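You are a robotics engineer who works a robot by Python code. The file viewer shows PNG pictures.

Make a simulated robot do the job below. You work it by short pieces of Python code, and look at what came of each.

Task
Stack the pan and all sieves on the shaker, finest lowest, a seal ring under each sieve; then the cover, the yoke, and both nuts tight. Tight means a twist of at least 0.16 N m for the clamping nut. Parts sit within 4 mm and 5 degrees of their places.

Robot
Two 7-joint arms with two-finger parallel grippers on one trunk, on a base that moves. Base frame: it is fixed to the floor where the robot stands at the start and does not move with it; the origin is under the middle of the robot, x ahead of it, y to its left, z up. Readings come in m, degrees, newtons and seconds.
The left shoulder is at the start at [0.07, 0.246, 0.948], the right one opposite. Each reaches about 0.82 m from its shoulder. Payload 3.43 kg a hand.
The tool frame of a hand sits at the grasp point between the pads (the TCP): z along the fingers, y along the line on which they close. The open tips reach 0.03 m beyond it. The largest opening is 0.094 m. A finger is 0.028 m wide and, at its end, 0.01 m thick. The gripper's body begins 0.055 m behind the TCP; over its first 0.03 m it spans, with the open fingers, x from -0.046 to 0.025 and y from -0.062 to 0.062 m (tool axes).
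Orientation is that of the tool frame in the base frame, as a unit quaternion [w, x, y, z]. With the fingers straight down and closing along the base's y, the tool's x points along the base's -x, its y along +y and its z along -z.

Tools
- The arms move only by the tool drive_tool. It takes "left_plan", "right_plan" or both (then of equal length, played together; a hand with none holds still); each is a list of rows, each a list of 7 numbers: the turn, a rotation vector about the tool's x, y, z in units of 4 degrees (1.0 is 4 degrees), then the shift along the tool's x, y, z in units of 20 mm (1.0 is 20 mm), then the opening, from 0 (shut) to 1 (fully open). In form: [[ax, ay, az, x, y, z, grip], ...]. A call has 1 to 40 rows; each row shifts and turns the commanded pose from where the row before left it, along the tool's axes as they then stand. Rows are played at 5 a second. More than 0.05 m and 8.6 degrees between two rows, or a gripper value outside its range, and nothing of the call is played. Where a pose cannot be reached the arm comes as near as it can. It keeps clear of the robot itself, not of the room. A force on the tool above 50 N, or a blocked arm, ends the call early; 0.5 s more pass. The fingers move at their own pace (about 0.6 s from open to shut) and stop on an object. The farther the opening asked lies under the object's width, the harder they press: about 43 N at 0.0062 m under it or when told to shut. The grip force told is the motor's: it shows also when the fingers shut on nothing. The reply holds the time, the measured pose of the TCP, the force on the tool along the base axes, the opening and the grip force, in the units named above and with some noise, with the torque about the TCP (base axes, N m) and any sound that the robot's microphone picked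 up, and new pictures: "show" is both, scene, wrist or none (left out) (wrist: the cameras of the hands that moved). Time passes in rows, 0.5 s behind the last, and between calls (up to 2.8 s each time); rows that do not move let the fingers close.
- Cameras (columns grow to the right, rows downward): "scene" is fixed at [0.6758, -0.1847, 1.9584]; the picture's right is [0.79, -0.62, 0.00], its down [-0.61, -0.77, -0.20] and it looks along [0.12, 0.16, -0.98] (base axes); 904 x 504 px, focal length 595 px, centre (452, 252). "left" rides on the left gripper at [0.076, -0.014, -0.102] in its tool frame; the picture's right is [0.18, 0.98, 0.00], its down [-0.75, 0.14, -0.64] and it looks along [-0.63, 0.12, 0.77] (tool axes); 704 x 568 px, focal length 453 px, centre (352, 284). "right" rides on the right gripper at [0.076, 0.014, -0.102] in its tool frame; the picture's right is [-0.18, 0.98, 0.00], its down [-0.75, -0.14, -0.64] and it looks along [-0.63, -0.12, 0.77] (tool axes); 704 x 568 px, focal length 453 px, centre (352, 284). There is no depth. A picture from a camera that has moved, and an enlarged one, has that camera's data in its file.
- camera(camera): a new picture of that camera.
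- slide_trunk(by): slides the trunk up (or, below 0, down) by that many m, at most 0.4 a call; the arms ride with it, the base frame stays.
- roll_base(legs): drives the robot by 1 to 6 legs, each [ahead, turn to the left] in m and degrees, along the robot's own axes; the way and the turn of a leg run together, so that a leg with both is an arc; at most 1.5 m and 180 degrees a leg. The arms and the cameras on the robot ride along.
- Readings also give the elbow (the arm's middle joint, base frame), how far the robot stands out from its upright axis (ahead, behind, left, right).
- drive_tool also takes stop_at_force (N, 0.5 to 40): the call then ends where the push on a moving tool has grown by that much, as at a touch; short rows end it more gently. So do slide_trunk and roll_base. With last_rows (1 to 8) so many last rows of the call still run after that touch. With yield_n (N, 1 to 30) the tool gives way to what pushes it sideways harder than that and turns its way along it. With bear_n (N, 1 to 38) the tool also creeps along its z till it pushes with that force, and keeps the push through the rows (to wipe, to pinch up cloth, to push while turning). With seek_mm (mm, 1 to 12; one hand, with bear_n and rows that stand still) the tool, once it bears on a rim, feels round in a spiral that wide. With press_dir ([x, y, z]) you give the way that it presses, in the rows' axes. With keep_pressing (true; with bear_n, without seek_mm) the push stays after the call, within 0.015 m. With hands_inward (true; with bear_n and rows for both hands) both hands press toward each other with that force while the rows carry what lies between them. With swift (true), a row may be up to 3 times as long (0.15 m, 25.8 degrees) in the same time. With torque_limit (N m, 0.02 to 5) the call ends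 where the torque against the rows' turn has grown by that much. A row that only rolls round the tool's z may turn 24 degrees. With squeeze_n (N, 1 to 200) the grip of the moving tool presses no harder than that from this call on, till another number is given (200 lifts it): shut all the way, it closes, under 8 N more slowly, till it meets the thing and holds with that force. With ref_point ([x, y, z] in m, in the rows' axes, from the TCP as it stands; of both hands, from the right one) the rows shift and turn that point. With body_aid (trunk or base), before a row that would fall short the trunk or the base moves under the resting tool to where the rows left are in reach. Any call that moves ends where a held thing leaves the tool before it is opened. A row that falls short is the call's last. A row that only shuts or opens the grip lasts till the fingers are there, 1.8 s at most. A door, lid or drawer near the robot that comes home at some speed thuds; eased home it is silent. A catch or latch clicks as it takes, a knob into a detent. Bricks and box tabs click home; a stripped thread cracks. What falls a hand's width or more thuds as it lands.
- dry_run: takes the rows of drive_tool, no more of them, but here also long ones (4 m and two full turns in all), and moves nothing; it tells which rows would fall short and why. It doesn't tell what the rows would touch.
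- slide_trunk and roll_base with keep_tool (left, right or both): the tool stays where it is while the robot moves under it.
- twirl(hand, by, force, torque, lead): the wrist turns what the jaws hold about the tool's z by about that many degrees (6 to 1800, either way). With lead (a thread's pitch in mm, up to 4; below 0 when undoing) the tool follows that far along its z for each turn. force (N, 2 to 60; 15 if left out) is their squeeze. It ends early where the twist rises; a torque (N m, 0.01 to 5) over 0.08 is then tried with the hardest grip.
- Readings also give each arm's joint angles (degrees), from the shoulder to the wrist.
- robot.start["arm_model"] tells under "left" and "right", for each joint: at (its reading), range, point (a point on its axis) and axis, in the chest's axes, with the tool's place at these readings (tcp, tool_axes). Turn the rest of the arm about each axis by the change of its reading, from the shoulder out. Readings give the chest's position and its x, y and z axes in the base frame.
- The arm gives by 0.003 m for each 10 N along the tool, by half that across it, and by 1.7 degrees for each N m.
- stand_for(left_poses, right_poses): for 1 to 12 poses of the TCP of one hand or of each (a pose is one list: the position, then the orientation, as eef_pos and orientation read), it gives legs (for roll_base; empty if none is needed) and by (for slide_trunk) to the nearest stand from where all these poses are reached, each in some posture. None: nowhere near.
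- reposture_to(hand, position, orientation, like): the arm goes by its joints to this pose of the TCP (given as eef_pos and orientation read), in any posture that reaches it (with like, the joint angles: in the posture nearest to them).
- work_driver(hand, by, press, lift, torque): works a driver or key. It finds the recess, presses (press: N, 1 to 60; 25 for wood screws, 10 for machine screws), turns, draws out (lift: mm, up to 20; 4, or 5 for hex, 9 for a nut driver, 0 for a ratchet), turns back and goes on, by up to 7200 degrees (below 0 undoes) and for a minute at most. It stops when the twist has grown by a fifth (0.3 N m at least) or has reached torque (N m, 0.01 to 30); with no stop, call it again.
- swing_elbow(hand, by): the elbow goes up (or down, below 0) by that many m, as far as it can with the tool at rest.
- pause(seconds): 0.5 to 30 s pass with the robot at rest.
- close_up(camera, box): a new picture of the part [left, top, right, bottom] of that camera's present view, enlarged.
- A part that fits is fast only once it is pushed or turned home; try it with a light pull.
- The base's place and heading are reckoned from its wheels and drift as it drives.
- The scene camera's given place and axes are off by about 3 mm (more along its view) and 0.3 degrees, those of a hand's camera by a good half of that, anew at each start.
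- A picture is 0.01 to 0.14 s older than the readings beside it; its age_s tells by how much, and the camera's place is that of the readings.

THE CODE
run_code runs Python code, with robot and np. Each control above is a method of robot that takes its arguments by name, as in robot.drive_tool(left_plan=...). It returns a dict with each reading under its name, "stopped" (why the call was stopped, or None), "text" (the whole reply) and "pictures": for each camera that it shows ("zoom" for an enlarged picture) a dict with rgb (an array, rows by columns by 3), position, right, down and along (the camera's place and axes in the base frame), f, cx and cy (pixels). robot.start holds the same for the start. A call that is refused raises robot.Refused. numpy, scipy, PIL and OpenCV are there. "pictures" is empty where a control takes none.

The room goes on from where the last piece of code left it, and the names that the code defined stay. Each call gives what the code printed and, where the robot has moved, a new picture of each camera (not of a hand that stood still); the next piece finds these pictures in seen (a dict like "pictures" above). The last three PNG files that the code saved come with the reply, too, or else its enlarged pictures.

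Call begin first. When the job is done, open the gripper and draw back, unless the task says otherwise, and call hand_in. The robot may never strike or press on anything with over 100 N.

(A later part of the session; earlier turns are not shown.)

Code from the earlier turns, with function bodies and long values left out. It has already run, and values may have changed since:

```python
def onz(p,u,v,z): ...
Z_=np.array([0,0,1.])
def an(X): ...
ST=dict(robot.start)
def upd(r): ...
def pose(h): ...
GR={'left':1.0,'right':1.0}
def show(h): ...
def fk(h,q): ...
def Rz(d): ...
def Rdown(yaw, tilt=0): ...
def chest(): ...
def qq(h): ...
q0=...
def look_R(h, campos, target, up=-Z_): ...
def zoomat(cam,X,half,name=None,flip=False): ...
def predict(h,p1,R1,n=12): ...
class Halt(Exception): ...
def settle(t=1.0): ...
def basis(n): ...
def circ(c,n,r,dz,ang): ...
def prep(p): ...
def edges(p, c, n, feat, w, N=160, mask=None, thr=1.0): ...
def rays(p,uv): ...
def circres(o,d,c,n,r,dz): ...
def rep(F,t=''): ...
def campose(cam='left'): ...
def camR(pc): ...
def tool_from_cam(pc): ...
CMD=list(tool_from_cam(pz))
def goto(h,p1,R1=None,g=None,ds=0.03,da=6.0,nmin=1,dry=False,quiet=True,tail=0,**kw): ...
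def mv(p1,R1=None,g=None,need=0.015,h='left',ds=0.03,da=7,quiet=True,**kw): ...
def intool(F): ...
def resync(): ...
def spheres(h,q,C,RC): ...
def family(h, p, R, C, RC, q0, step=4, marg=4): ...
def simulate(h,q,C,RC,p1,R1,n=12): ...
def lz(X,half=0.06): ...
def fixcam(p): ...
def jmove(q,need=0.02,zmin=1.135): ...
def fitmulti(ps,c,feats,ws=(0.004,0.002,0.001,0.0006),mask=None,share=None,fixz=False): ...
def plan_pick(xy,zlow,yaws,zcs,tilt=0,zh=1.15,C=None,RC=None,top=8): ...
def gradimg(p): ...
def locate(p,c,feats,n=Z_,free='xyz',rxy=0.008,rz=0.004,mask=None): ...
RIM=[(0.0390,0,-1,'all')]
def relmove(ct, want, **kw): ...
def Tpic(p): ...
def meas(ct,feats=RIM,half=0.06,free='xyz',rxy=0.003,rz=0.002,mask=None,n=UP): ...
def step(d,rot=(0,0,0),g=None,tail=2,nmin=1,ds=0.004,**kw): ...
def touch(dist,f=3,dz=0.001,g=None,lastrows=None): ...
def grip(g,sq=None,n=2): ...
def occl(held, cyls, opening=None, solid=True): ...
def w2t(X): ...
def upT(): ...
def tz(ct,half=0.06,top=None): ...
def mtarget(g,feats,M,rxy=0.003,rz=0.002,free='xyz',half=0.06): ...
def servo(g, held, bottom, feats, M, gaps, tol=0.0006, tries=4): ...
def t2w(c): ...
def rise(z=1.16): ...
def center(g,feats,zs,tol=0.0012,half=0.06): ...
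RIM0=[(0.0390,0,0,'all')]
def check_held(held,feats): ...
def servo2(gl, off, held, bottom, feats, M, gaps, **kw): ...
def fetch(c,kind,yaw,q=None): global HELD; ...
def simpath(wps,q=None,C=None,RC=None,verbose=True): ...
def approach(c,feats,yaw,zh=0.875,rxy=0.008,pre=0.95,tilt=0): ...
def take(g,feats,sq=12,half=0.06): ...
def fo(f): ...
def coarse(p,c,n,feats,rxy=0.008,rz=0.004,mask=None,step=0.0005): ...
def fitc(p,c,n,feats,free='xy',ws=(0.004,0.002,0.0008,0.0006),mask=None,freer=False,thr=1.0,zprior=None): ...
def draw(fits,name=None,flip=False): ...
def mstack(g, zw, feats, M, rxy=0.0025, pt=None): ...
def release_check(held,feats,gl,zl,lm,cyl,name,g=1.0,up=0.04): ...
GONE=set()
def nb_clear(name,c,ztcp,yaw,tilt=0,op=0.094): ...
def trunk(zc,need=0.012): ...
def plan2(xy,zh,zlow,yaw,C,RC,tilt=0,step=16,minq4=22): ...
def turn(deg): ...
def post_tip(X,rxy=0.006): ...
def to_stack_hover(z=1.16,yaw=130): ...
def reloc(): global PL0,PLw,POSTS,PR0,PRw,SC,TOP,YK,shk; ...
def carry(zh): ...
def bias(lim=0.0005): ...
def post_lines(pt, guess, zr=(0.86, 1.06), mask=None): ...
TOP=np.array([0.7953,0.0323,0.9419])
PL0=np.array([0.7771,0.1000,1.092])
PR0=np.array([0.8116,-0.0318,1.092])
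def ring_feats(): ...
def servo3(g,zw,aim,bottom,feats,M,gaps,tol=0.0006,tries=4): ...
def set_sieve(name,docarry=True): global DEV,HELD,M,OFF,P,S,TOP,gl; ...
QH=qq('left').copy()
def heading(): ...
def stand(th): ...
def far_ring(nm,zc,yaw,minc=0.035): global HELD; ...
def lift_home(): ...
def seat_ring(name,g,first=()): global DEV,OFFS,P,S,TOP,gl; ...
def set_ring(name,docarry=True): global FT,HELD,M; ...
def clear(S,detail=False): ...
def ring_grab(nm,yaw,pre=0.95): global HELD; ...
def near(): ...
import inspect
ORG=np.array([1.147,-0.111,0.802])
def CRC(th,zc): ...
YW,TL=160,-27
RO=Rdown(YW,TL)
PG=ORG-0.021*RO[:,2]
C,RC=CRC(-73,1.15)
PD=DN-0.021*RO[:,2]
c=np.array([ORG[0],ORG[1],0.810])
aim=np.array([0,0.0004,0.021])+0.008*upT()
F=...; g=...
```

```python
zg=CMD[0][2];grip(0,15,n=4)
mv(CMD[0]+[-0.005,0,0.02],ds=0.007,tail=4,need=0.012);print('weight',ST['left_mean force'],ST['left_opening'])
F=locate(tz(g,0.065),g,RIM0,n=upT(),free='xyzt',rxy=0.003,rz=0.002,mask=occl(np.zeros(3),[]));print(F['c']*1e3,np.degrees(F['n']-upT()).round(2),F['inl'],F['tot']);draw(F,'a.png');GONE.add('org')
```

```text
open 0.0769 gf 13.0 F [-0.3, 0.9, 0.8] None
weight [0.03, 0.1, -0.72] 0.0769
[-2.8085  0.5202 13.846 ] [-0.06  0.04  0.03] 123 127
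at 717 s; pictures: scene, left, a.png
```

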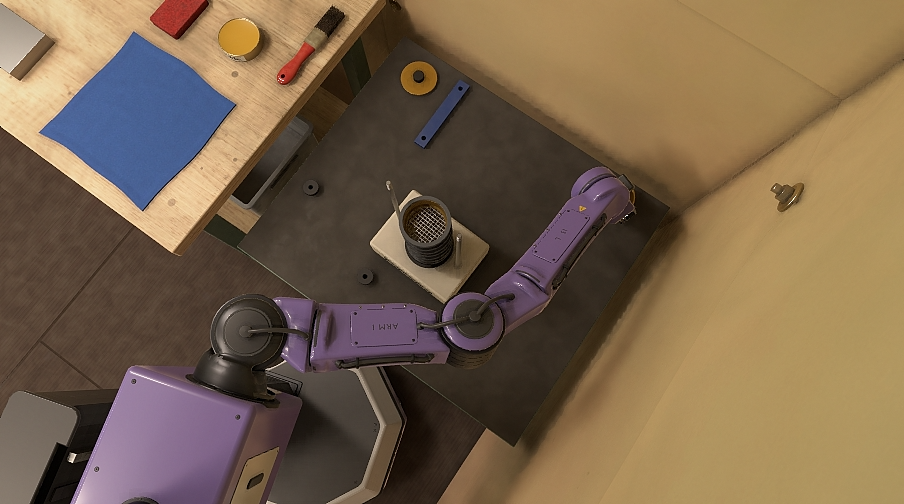

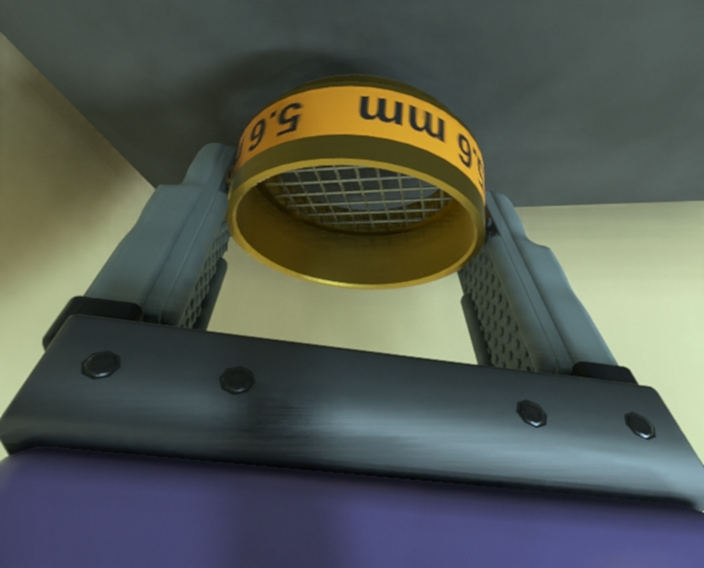

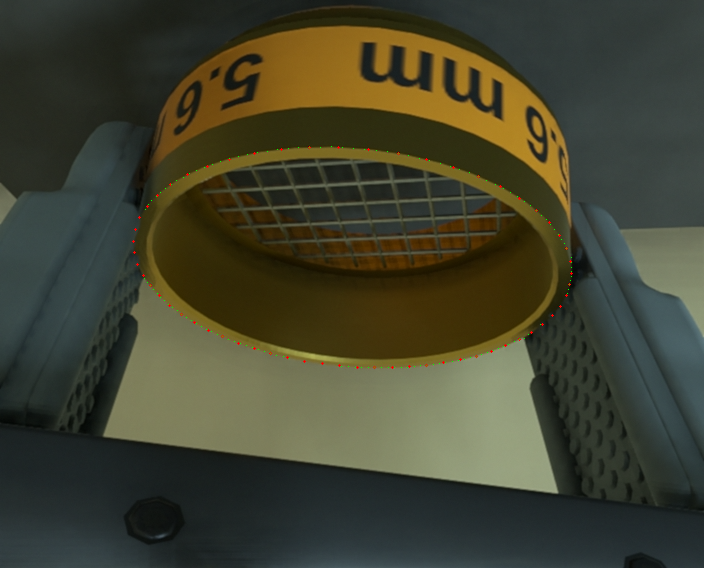

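```python
g=F['c']
mv([PD[0],PD[1],zg+0.02],ds=0.015,need=0.012,tail=1)
mv([PD[0],PD[1],zg+0.007],ds=0.005,need=0.012,tail=2)
F=locate(tz(g,0.065),g,RIM0,n=upT(),free='xyzt',rxy=0.002,rz=0.001,mask=occl(np.zeros(3),[]));print(F['c']*1e3,np.degrees(F['n']-upT()).round(2),F['inl'],F['tot'],t2w(F['c']))
def touchv(dist,f=3,dz=0.001):
    d=CMD[1].T@(-Z_)*dz/0.02;n=int(np.ceil(dist/dz));z0=ST['left_eef_pos'][2]
    r=upd(robot.drive_tool(left_plan=[[0,0,0,*[float(x) for x in d],GR['left']]]*n,stop_at_force=f))
    if r['stopped']: CMD[0]=pose('left')[0]
    else: CMD[0]=CMD[0]-Z_*dz*n
    print('touch',bool(r['stopped']),r['left_contact_force'],'dz %.4f'%(z0-r['left_eef_pos'][2]));return r
r=touchv(0.012,3)
F=locate(tz(g,0.065),g,RIM0,n=upT(),free='xyzt',rxy=0.002,rz=0.001,mask=occl(np.zeros(3),[]));print(F['c']*1e3,np.degrees(F['n']-upT()).round(2),F['inl'],F['tot'],t2w(F['c']));draw(F,'a.png')
```

```text
[-2.7659  0.4948 13.6823] [-0.02  0.05  0.01] 122 124 [ 1.0499 -0.0714  0.8167]
touch True [-0.6, -0.6, 0.5] dz 0.0064
[-2.7604  0.4912 13.6697] [-0.04  0.04  0.02] 122 124 [ 1.0491 -0.0698  0.8109]
at 723 s; pictures: scene, left, a.png
```

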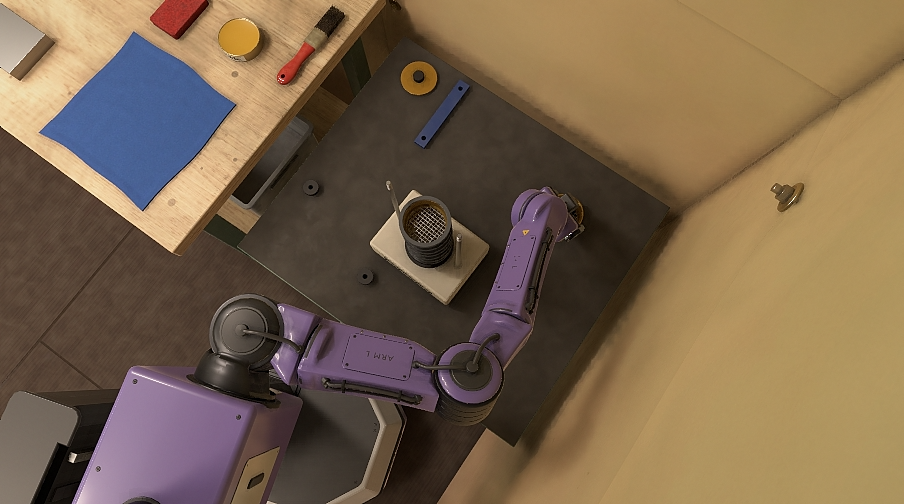

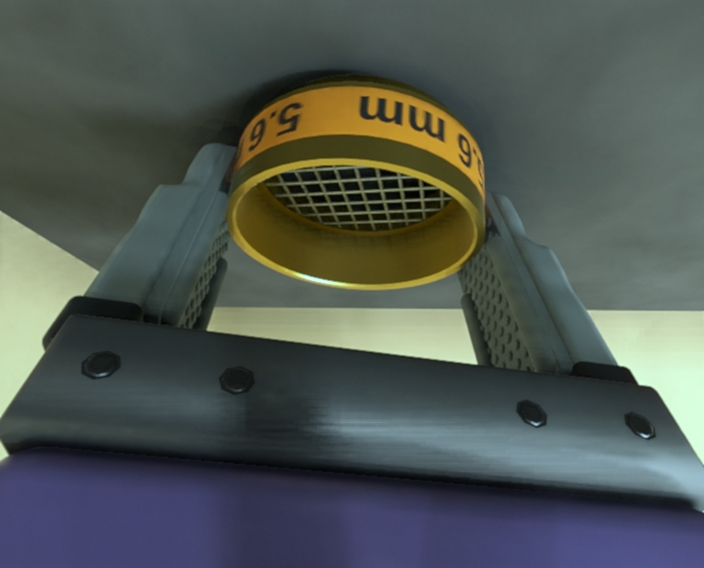

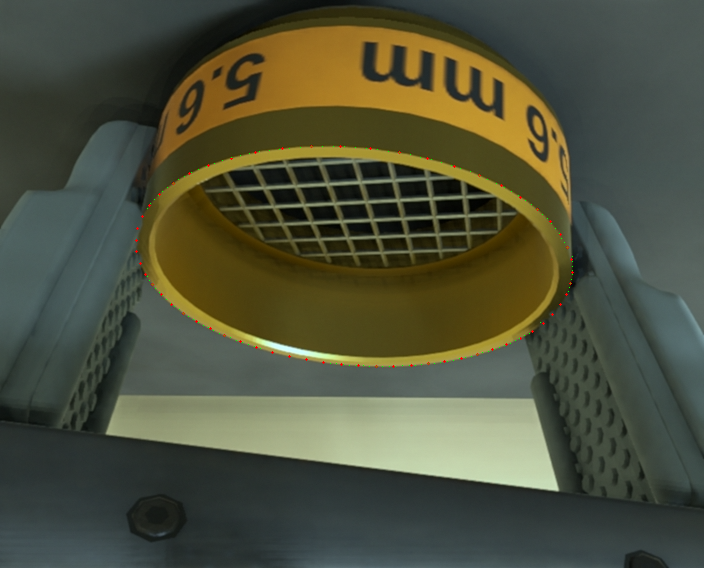

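```python
c=t2w(F['c']);c[2]=0.810
grip(1.0,n=3)
mv(CMD[0]+[0,0,0.06],ds=0.012,need=0.012)
g=approach(c,RIM,YW,zh=0.89,pre=None);show('left')
g=center(g,RIM,[0.04,0.016]);show('left')
print({k:round(float(v),3) for k,v in clear(spheres('left',qq('left'),*chest()),True).items()})
HELD=take(g,RIM,15)
```

```text
open 0.0936 gf 0.1 F [0.4, 0.1, -0.4] None
found [ 1.0487 -0.071   0.81  ] [ 0.362   0.7678 79.4979] 160 160 0.021
left p [ 1.0498 -0.0714  0.8899] an [ 0.9831 -0.3752  0.8899] z [ 0.002  0.004 -1.   ] y [0.056 0.998 0.004] F [-0.6, 0.6, 0.1] M [0.02, -0.06, 0.0] open 0.0936 0.0 
   q [99.5, 14.6, -66.2, 64.8, 93.5, -83.9, 2.8] elbow an [ 0.662 -0.357  1.181] chest [0.2591, -0.0588, 1.1469]
[ 0.39  1.01 40.23] 160 160 [-0.6, 0.0, -0.4]
[-0.88 -0.41 16.77] 160 160 [-0.1, 0.3, 0.2]
left p [ 1.0484 -0.0699  0.8271] an [ 0.9822 -0.3734  0.8271] z [ 0.002  0.004 -1.   ] y [0.058 0.998 0.004] F [-0.1, 0.3, 0.2] M [-0.01, -0.02, -0.01] open 0.0936 0.0 
   q [91.2, 16.7, -62.9, 60.5, 96.8, -79.0, 1.2] elbow an [ 0.671 -0.35   1.139] chest [0.2587, -0.0587, 1.1482]
{'post0': 0.16, 'post1': 0.049, 'wallR': 0.123, 'wallB': 0.106, 'frame': 0.421, 'bench': 0.304, 'table': 0.059, 'stack': 0.103, 'bolt': 0.263}
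open 0.0768 gf 11.9 F [-0.5, 0.2, 0.1] None
weight [-0.57, 0.01, -1.05] 0.0768
held [-0.49  0.46 16.91] tilt [-0.    0.37] 134 134
at 736 s; pictures: scene, left, a.png, b.png
```

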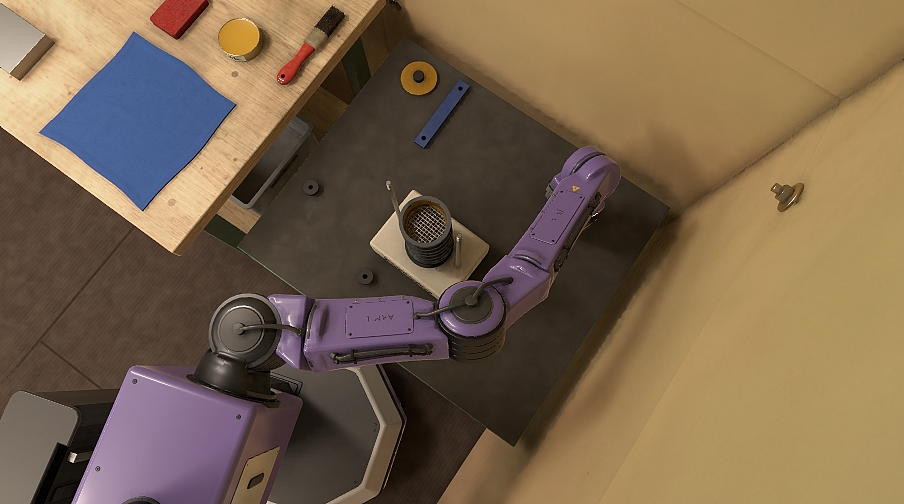

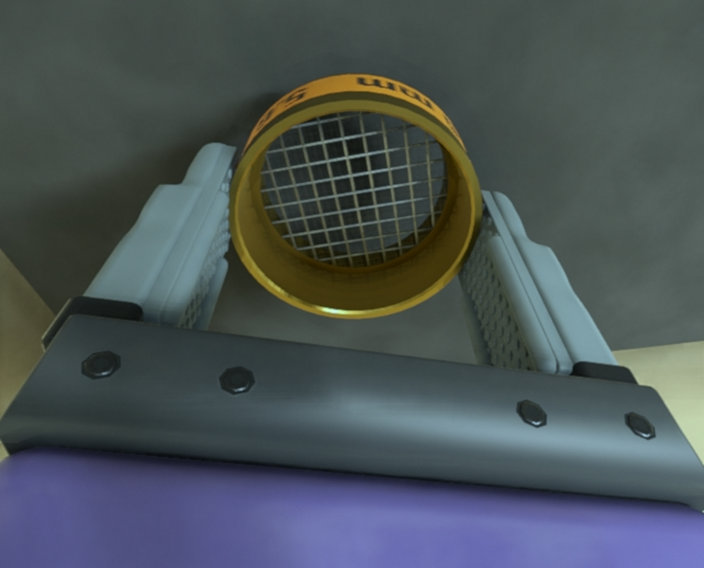

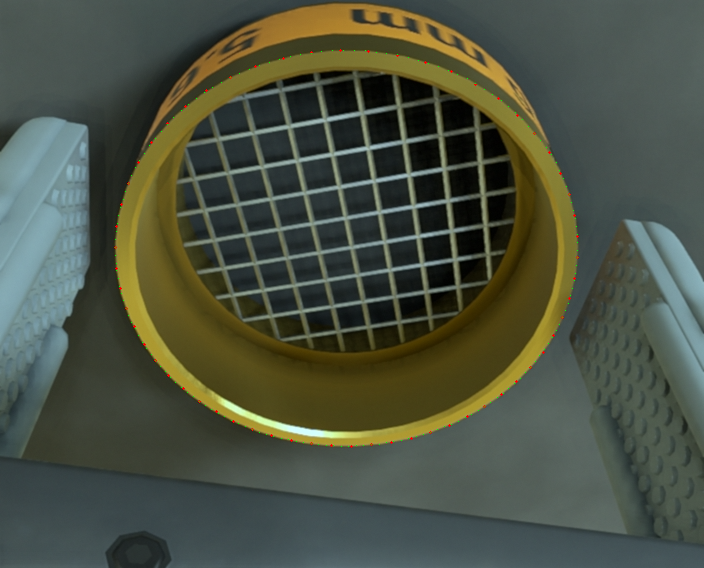

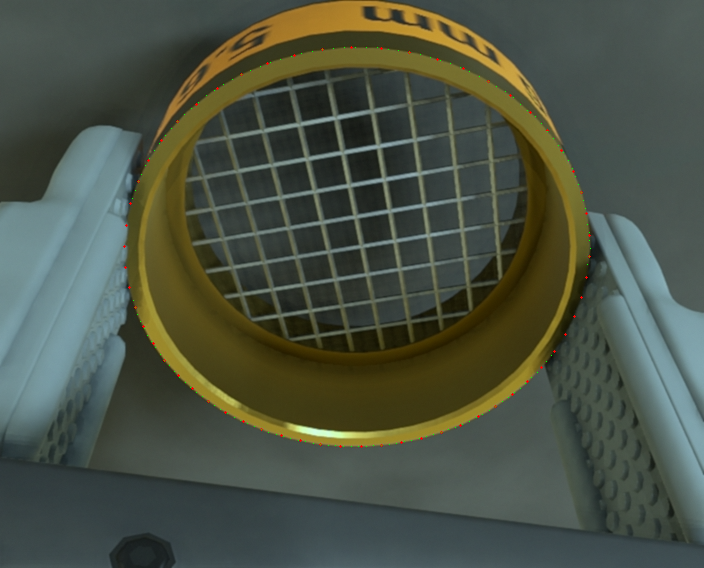

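```python
lift_home(); show('left')
C,RC=chest();q0=qq('left')
for s in np.linspace(0,1,11):
    p,R,_,_=fk('left',q0+(QH-q0)*s);p=C+RC@p;R=RC@R
    print(an(p).round(3),'tilt %.1f'%np.degrees(np.arccos(-R[2,2])),'dist to posts %.3f %.3f'%(np.linalg.norm((p-PL0)[:2]),np.linalg.norm((p-PR0)[:2])))
```

```text
STOPPED stopped in row 5 (left hand): the held thing left the tool; the commanded pose is now the measured one
Traceback (most recent call last):
  File "code116", line 1, in <module>
    lift_home(); show('left')
    ~~~~~~~~~^^
  File "code88", line 25, in lift_home
    if zc<1.24: mv([p[0],p[1],1.162-(1.25-zc)],need=0.01,ds=0.025);trunk(1.25)
                ~~^^^^^^^^^^^^^^^^^^^^^^^^^^^^^^^^^^^^^^^^^^^^^^^^
  File "code25", line 34, in mv
    if r['stopped']: raise Halt(r['text'])
                     ^^^^^^^^^^^^^^^^^^^^^
Halt: time_s: 738.5
left_eef_pos: [1.0465, -0.0699, 0.974]
left_orientation: [0.0, 0.029, 1.0, 0.002]
left_contact_force: [-0.2, 0.4, -0.3]
left_moment: [0.04, -0.01, 0.01]
left_opening: 0.0629
left_gripper_force: 0.1
left_joint angles: [107.7, 12.0, -72.1, 67.5, 92.5, -92.6, 6.0]
left_elbow: [0.7293, -0.1498, 1.224]
right_eef_pos: [-0.0729, 0.0008, 0.5971]
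right_orientation: [-0.029, 0.671, 0.741, 0.018]
right_contact_force: [-0.4, 0.0, 0.5]
right_moment: [0.01, -0.01, -0.01]
right_opening: 0.0941
right_gripper_force: 0.2
right_joint angles: [12.2, 0.0, 0.3, 94.9, -29.7, 94.7, 0.1]
right_elbow: [0.1118, -0.2807, 0.8617]
left joints allow a turn about the tool's z of: [180.0, -160.0]
trunk travel left (down, up): [-0.729, 0.111]
robot x, y, heading: [0.2597, -0.0577, -55.7]
stands out: [0.515, 0.317, 0.704, 0.309]
chest position: [0.2604, -0.0587, 1.1469]
chest axes: [[0.5636, -0.8261, -0.0009], [0.8261, 0.5636, -0.0009], [0.0013, -0.0003, 1.0]]
heard: thud
stopped in row 5 (left hand): the held thing left the tool; the commanded pose is now the measured one
at 739 s; pictures: scene, left
```

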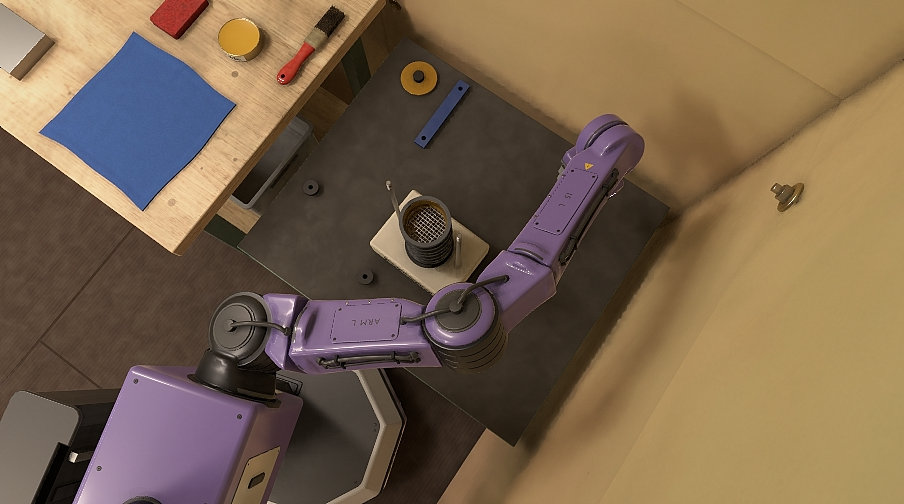

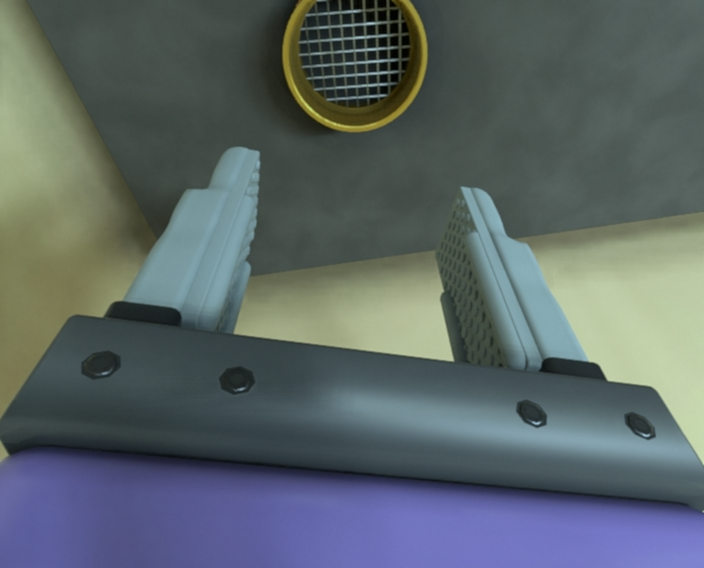

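```python
grip(1.0,n=3);resync();CMD[1]=Rdown(YW)
S=robot.camera(camera='left')['pictures']['left']
c=onz(S,np.array([355,57.]),0.81);print(c,an(c))
mv([c[0],c[1],0.90],Rdown(YW),ds=0.015,need=0.015,tail=2)
F=locate(tz(w2t(c),0.06),w2t(c),RIM,n=upT(),free='xyzt',rxy=0.008,rz=0.004);print('found',t2w(F['c']),F['c']*1e3,np.degrees(F['n']-upT()).round(2),F['inl'],F['tot'],'%.3f'%F['med']);draw(F,'a.png')
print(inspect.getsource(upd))
```

```text
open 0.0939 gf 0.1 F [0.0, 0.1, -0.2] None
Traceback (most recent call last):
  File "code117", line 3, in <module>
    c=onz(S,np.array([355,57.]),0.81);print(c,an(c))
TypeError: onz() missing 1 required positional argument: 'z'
at 742 s; pictures: scene, left
```

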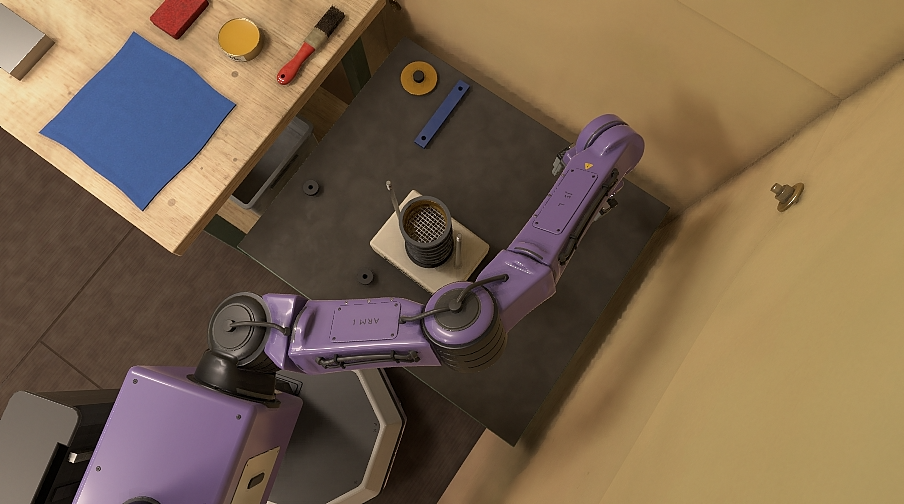

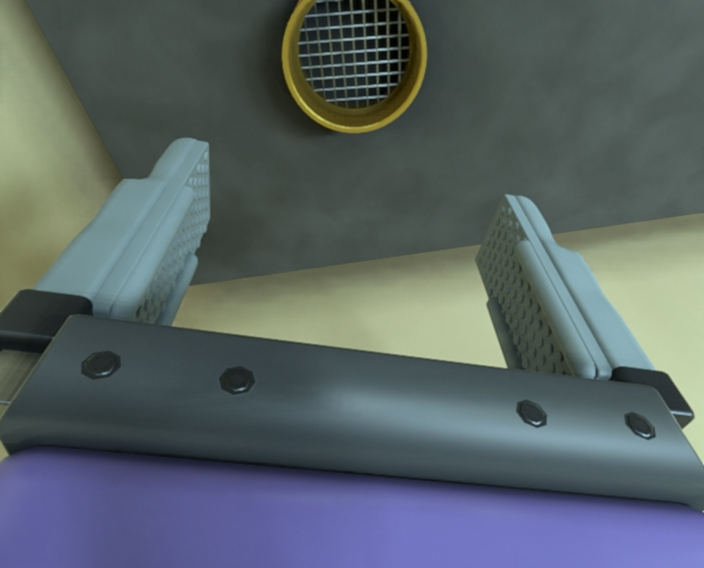

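```python
c=onz(S,355,57.,0.81);print(c,an(c))
mv([c[0],c[1],0.90],Rdown(YW),ds=0.015,need=0.015,tail=2)
F=locate(tz(w2t(c),0.06),w2t(c),RIM,n=upT(),free='xyzt',rxy=0.008,rz=0.004);print('found',t2w(F['c']),F['c']*1e3,np.degrees(F['n']-upT()).round(2),F['inl'],F['tot'],'%.3f'%F['med']);draw(F,'a.png')
```

```text
[ 1.0322 -0.0696  0.81  ] [ 0.9668 -0.3684  0.81  ]
found [ 1.035  -0.0693  0.8102] [-3.2757  0.409  91.3403] [-0.07  0.24  0.  ] 159 159 0.022
at 744 s; pictures: scene, left, a.png
```

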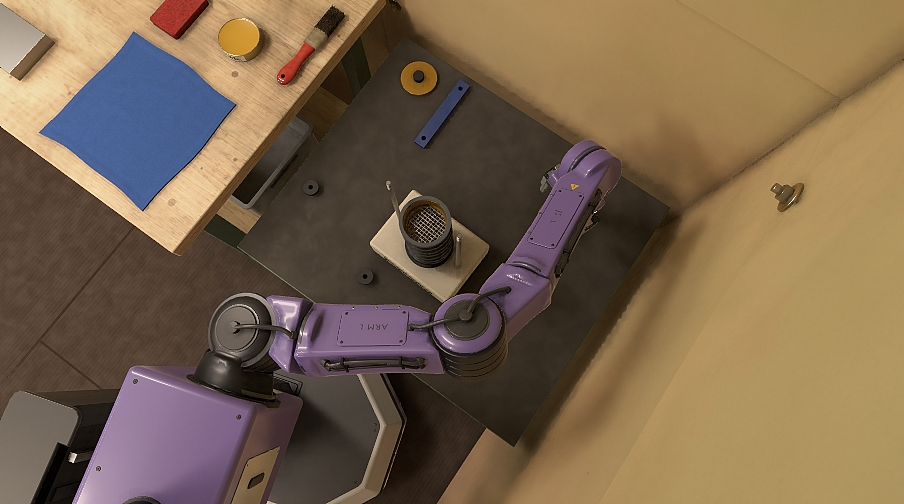

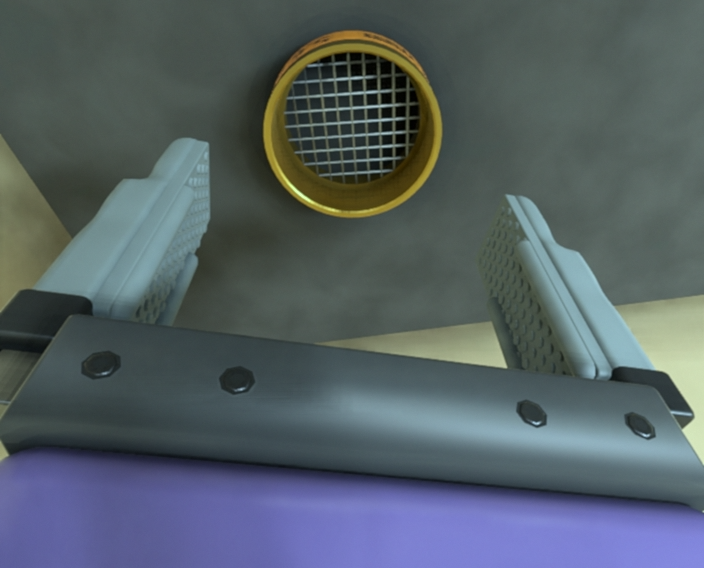

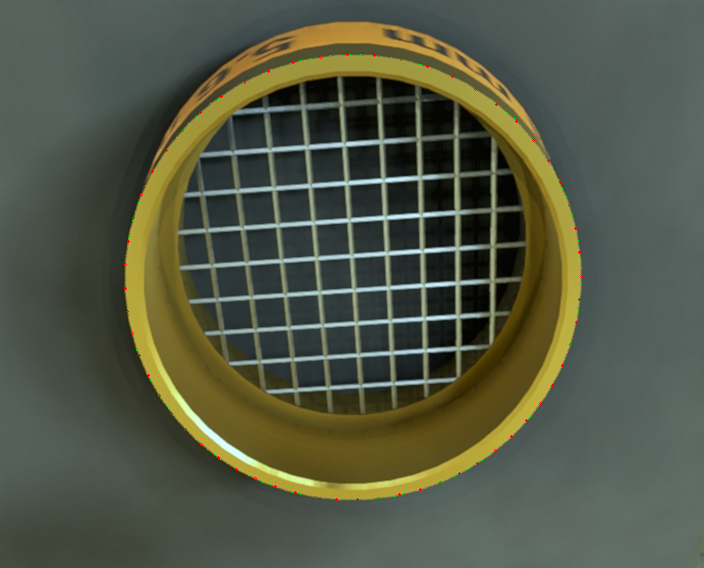

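```python
g=center(F['c'],RIM,[0.04,0.0115]);show('left')
grip(0,30,n=5)
def hm(g):
    F=meas(g,RIM0,free='xyzt',mask=occl(np.zeros(3),[]),rxy=0.002,rz=0.001);print('held',(F['c']*1e3).round(2),'tilt',np.degrees(F['n'][:2]).round(2),F['inl'],F['tot'],ST['left_opening'],ST['left_gripper_force']);return F
F=hm(g)
mv(CMD[0]+[0,0,0.010],ds=0.004,tail=3,need=0.01);F=hm(F['c'])
settle(4);F=hm(F['c'])
for k in range(2):
    step([0,0,-0.012],ds=0.012,tail=0);step([0,0,0.012],ds=0.012,tail=0)
    step([0.012,0,0],ds=0.012,tail=0);step([-0.012,0,0],ds=0.012,tail=1)
    F=hm(F['c'])
draw(F,'b.png');HELD=F['c']
```

```text
[ 0.27 -1.1  40.02] 160 160 [-0.1, -0.4, -0.4]
[-0.81  0.32 39.85] 160 160 [0.9, -0.2, 0.2]
[ 0.24  1.13 11.11] 160 160 [0.4, -0.2, 0.4]
left p [ 1.0356 -0.0697  0.821 ] an [ 0.97   -0.3694  0.821 ] z [-0.002  0.006 -1.   ] y [0.058 0.998 0.006] F [0.4, -0.2, 0.4] M [-0.01, 0.01, 0.03] open 0.0939 0.0 
   q [91.5, 14.4, -62.6, 64.6, 97.3, -77.5, -1.2] elbow an [ 0.662 -0.357  1.143] chest [0.2589, -0.0583, 1.1471]
open 0.075 gf 26.5 F [0.0, 0.3, 0.1] None
held [ 0.41  0.48 10.85] tilt [-0.06  0.45] 122 124 0.075 26.5
held [ 0.4   0.48 10.86] tilt [-0.06  0.43] 124 124 0.075 26.1
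held [ 0.4   0.49 10.85] tilt [-0.07  0.44] 123 123 0.075 26.0
held [ 0.41  0.49 10.86] tilt [-0.07  0.43] 124 124 0.075 26.1
held [ 0.4   0.49 10.85] tilt [-0.08  0.44] 123 123 0.075 25.9
at 762 s; pictures: scene, left, a.png, b.png
```

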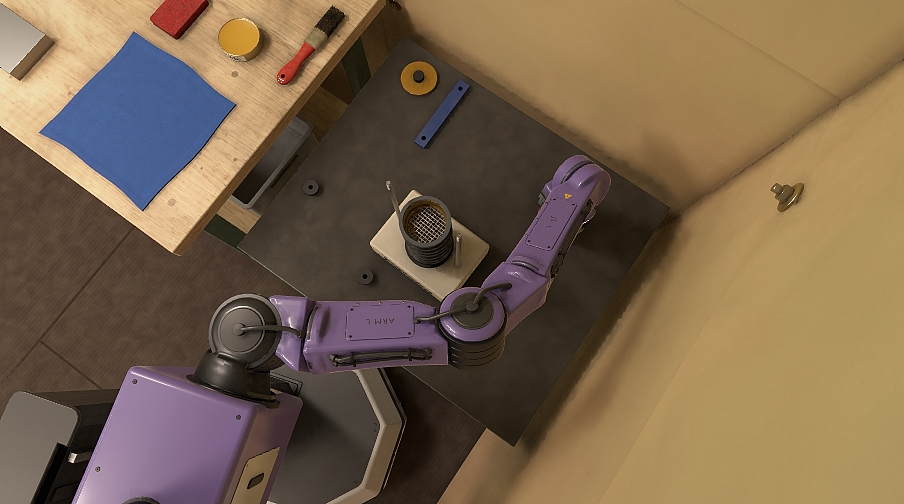

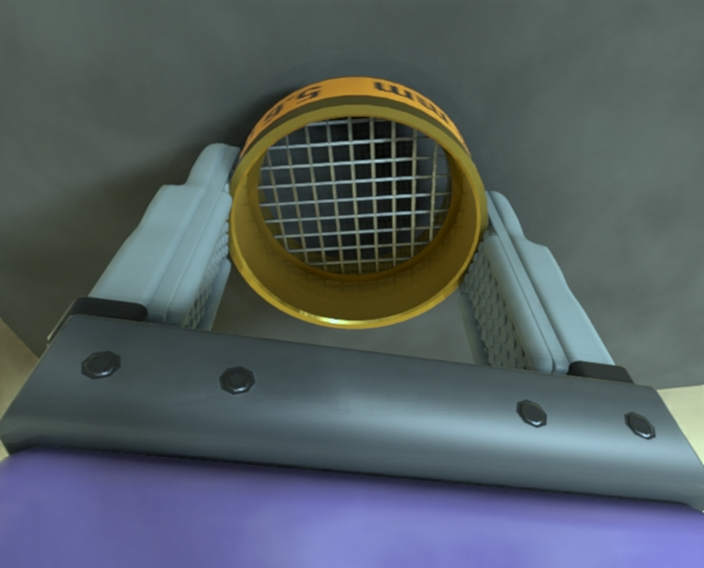

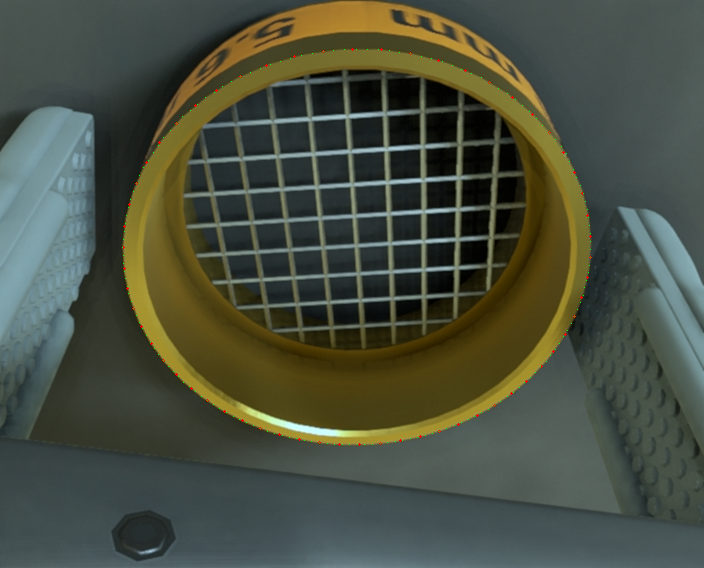

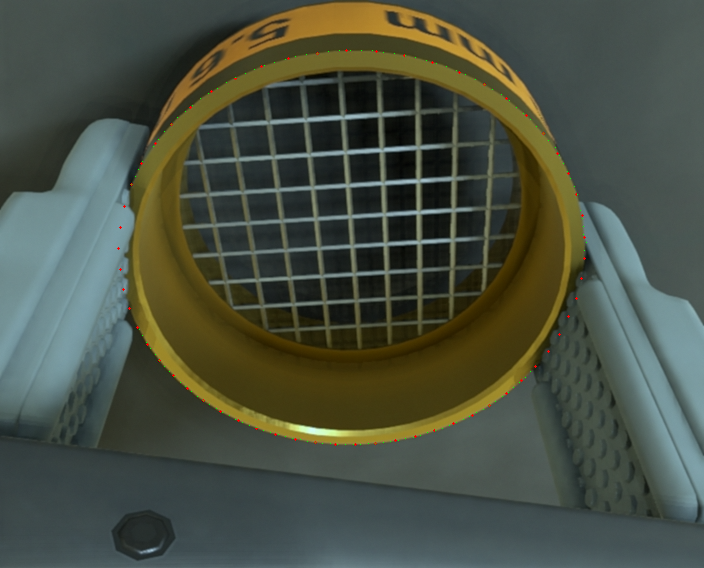

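```python
def chk():
    F=hm(HELD)
    if np.linalg.norm(F['c']-HELD)>0.0006: raise Halt('creeping')
p=CMD[0].copy()
for z in (0.87,0.92,0.98,1.06):
    mv([p[0],p[1],z],need=0.012,ds=0.01,tail=1);chk()
trunk(1.25);chk()
mv([CMD[0][0],CMD[0][1],1.165],need=0.012,ds=0.01,tail=1);show('left')
C,RC=chest();q0=qq('left')
for s in np.linspace(0,1,11):
    p,R,_,_=fk('left',q0+(QH-q0)*s);p=C+RC@p;R=RC@R
    print(an(p).round(3),'tilt %.1f'%np.degrees(np.arccos(-R[2,2])),'dist to posts %.3f %.3f'%(np.linalg.norm((p-PL0)[:2]),np.linalg.norm((p-PR0)[:2])))
```

```text
held [ 0.39  0.49 10.88] tilt [-0.08  0.39] 123 123 0.075 25.0
held [ 0.4   0.49 10.9 ] tilt [-0.17  0.54] 121 121 0.075 25.8
held [ 0.38  0.49 10.97] tilt [-0.18  0.42] 121 121 0.075 26.4
held [ 2.37 -0.09 10.25] tilt [ 1.76 -0.31] 104 108 0.075 26.2
Traceback (most recent call last):
  File "code120", line 6, in <module>
    mv([p[0],p[1],z],need=0.012,ds=0.01,tail=1);chk()
                                                ~~~^^
  File "code120", line 3, in chk
    if np.linalg.norm(F['c']-HELD)>0.0006: raise Halt('creeping')
                                           ^^^^^^^^^^^^^^^^^^^^^^
Halt: creeping
at 771 s; pictures: scene, left, 924_zoom.png, 926_zoom.png, 928_zoom.png
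```

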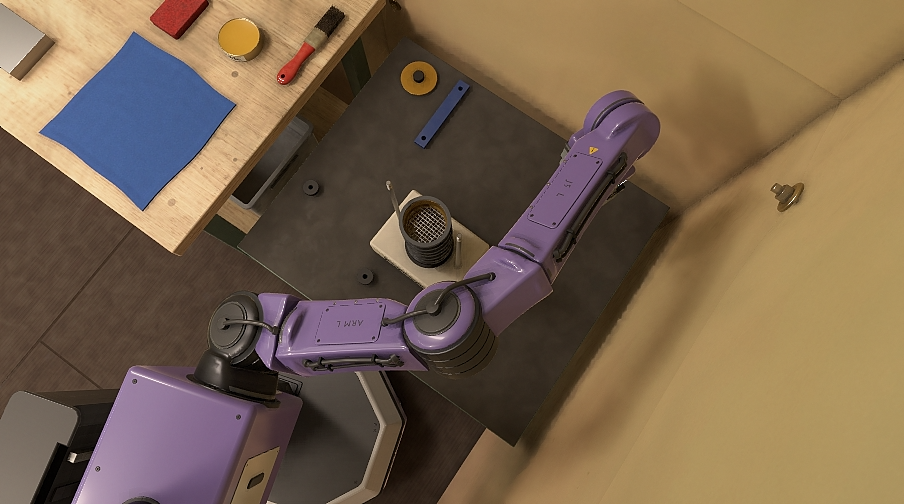

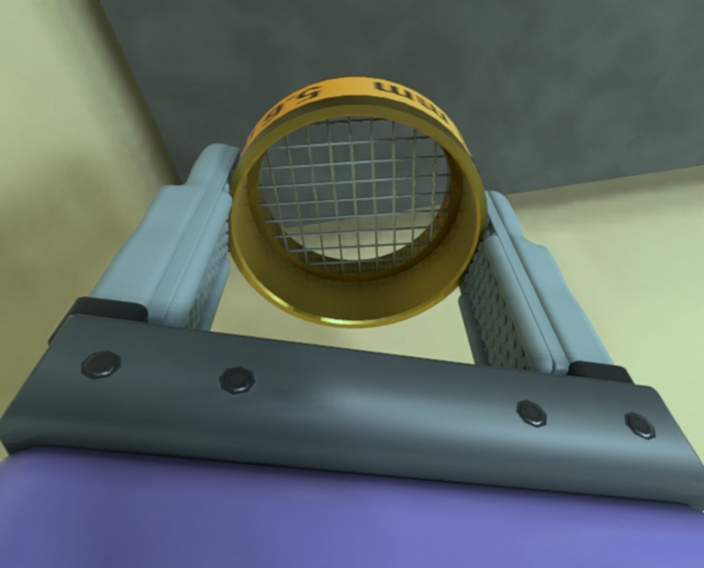

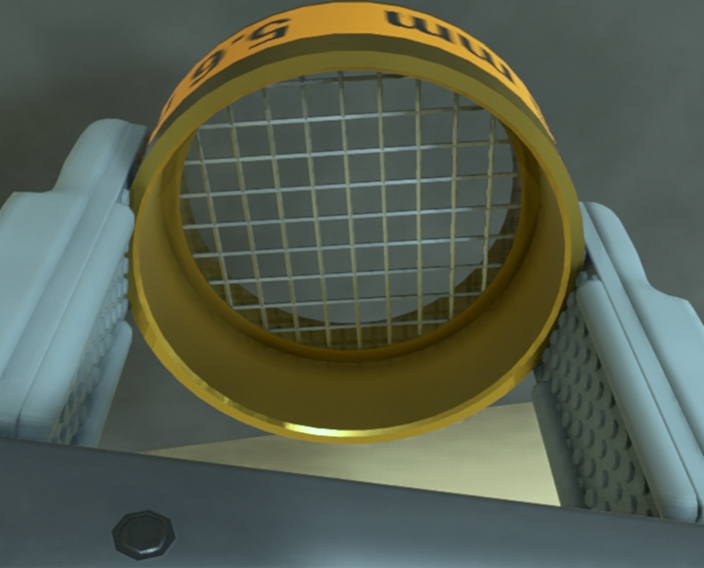

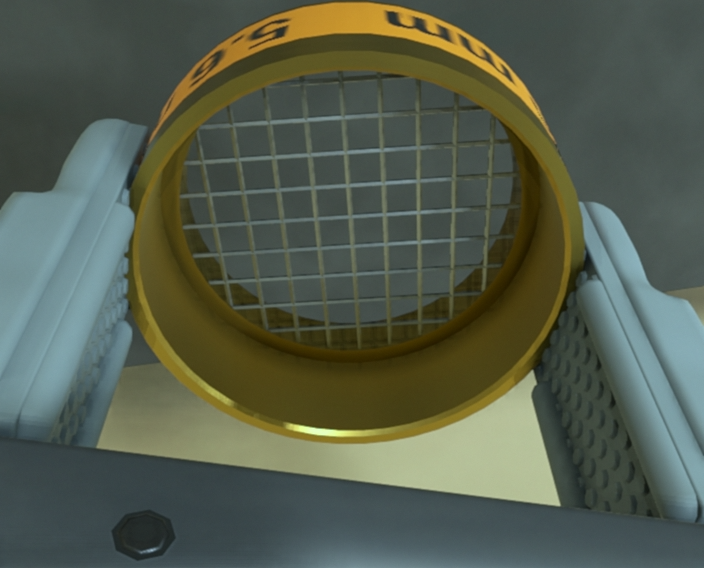

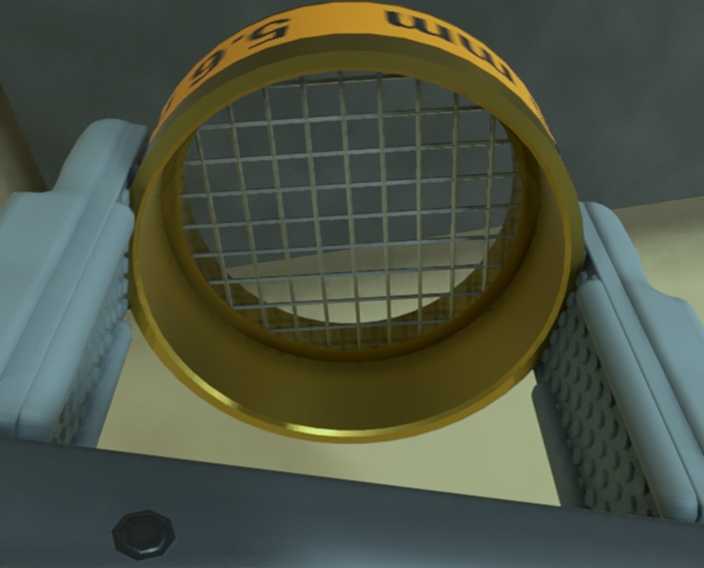

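```python
def chk(tol=0.0007):
    F=check_held(HELD,RIM0)
    if np.linalg.norm(F['c']-HELD)>tol or F['inl']<0.8*F['tot']: draw(F,'a.png');raise Halt('creeping')
chk()
trunk(1.25);chk()
mv([CMD[0][0],CMD[0][1],1.165],need=0.012,ds=0.01,tail=1);show('left')
C,RC=chest();q0=qq('left')
for s in np.linspace(0,1,11):
    p,R,_,_=fk('left',q0+(QH-q0)*s);p=C+RC@p;R=RC@R
    print(an(p).round(3),'tilt %.1f'%np.degrees(np.arccos(-R[2,2])),'dist to posts %.3f %.3f'%(np.linalg.norm((p-PL0)[:2]),np.linalg.norm((p-PR0)[:2])))
```

```text
held now [-0.05  0.03  0.21] tilt [-0.1  0.4] 121 122
held now [-0.08  0.02  0.24] tilt [-0.09  0.38] 121 122
left p [ 1.0346 -0.0719  1.1657] an [ 0.9684 -0.3712  1.1657] z [ 0.002  0.004 -1.   ] y [0.058 0.998 0.004] F [-0.5, 0.6, -0.8] M [-0.02, -0.02, -0.01] open 0.075 25.9 
   q [117.5, 9.6, -76.3, 67.4, 89.5, -102.3, 12.0] elbow an [ 0.633 -0.342  1.371] chest [0.2589, -0.0585, 1.2474]
[ 0.969 -0.37   1.167] tilt 0.2 dist to posts 0.310 0.227
[ 0.95  -0.377  1.167] tilt 2.3 dist to posts 0.303 0.213
[ 0.928 -0.384  1.166] tilt 4.4 dist to posts 0.296 0.198
[ 0.903 -0.391  1.165] tilt 5.9 dist to posts 0.290 0.183
[ 0.876 -0.397  1.164] tilt 6.9 dist to posts 0.285 0.169
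[ 0.848 -0.402  1.163] tilt 7.3 dist to posts 0.281 0.157
[ 0.819 -0.405  1.162] tilt 7.0 dist to posts 0.277 0.147
[ 0.79  -0.405  1.161] tilt 6.2 dist to posts 0.274 0.139
[ 0.762 -0.403  1.16 ] tilt 4.7 dist to posts 0.271 0.135
[ 0.735 -0.397  1.159] tilt 2.6 dist to posts 0.268 0.133
[ 0.711 -0.388  1.156] tilt 0.1 dist to posts 0.264 0.133
at 773 s; pictures: scene, right, left, 930_zoom.png, 932_zoom.png
```

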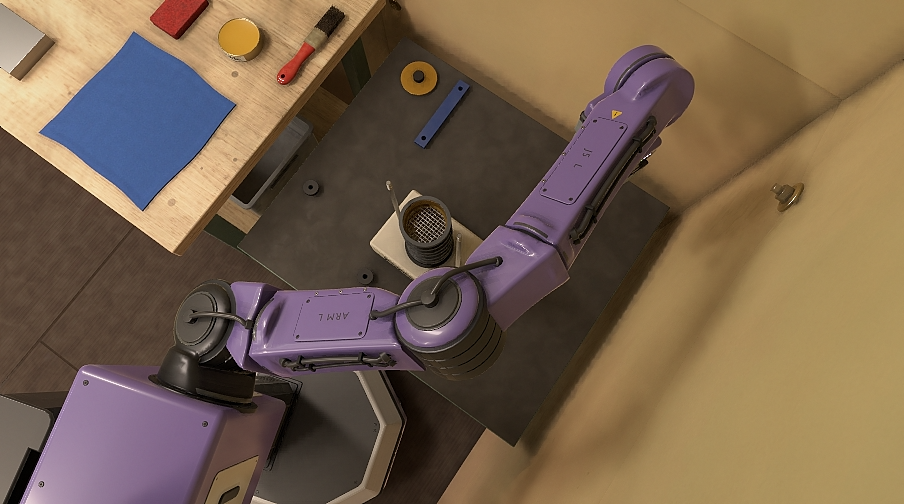

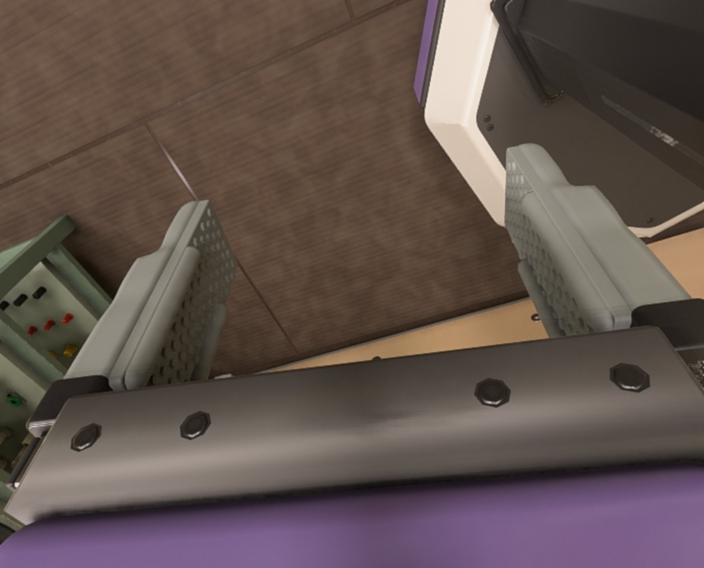

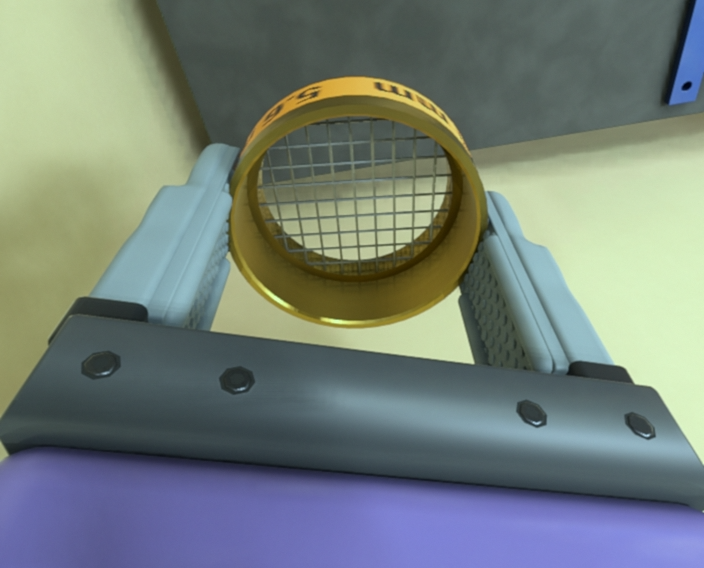

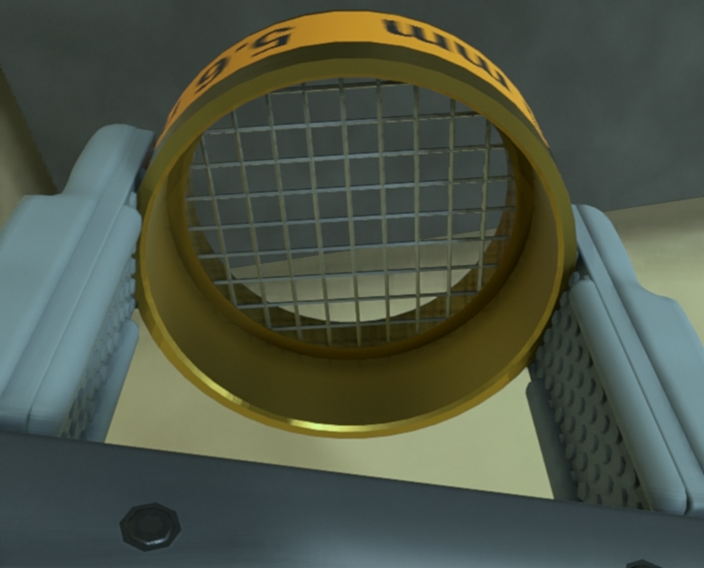

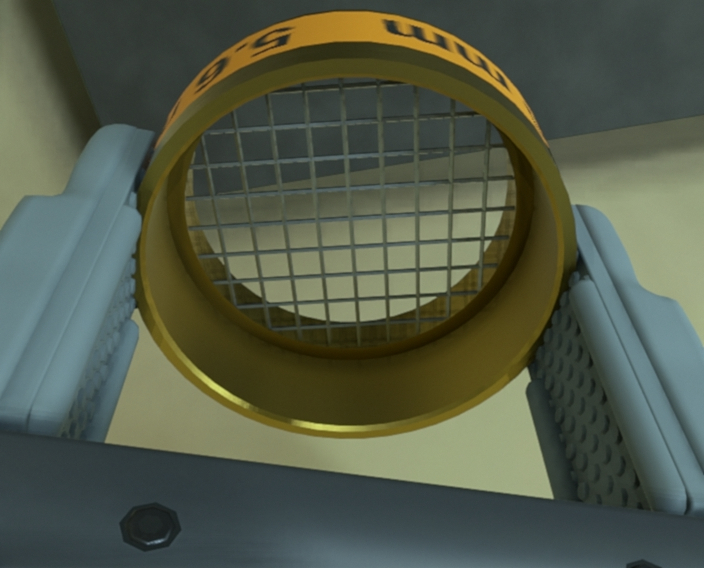

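```python
jmove(QH,zmin=1.145);chk()
stand(-52);chk()
to_stack_hover();chk()
zh=TOP[2]+HELD[2]+0.0305+0.022
mv([TOP[0],TOP[1],zh+0.03],Rdown(130),need=0.005,ds=0.012)
mv([TOP[0],TOP[1],zh],Rdown(130),need=0.005,ds=0.01,tail=2);chk()
print({k:round(float(v),3) for k,v in clear(spheres('left',qq('left'),*chest()),True).items()})
print(w2t(PL0)*1e3,w2t(PR0)*1e3)
```

```text
q [163.7, -15.7, -33.1, 121.5, 44.2, -65.0, -26.3] stopped None minclear bolt 0.081
held now [-0.05  0.04  0.28] tilt [-0.12  0.45] 122 124
turn clear 0.077 0.085
None [0.2588, -0.0576, -34.7]
held now [-0.04  0.03  0.22] tilt [0.02 0.55] 119 123
q [164.3, -15.6, -33.2, 121.5, 44.3, -65.8, -25.6] stopped None minclear post1 0.084
left p [0.7958 0.0339 1.1603] an [ 0.7709 -0.2003  1.1603] z [ 0.001 -0.002 -1.   ] y [ 0.545  0.839 -0.001] F [-0.6, -0.3, -1.0] M [-0.02, 0.0, -0.01] open 0.075 25.8 
   q [164.2, -15.5, -33.4, 121.3, 44.2, -65.9, -25.6] elbow an [ 0.482 -0.15   1.515] chest [0.2592, -0.0593, 1.2488]
held now [-0.04  0.03  0.22] tilt [0.03 0.56] 118 123
held now [-0.03  0.01  0.15] tilt [-0.04  0.44] 120 122
{'post0': 0.032, 'post1': 0.034, 'wallR': 0.311, 'wallB': 0.313, 'frame': 0.424, 'bench': 0.328, 'table': 0.317, 'bolt': 0.306}
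[49.5542 44.9009 -6.3912] [-50.9738 -47.0525  -6.8136]
at 783 s; pictures: scene, right, left, 939_zoom.png, 942_zoom.png, 945_zoom.png
```

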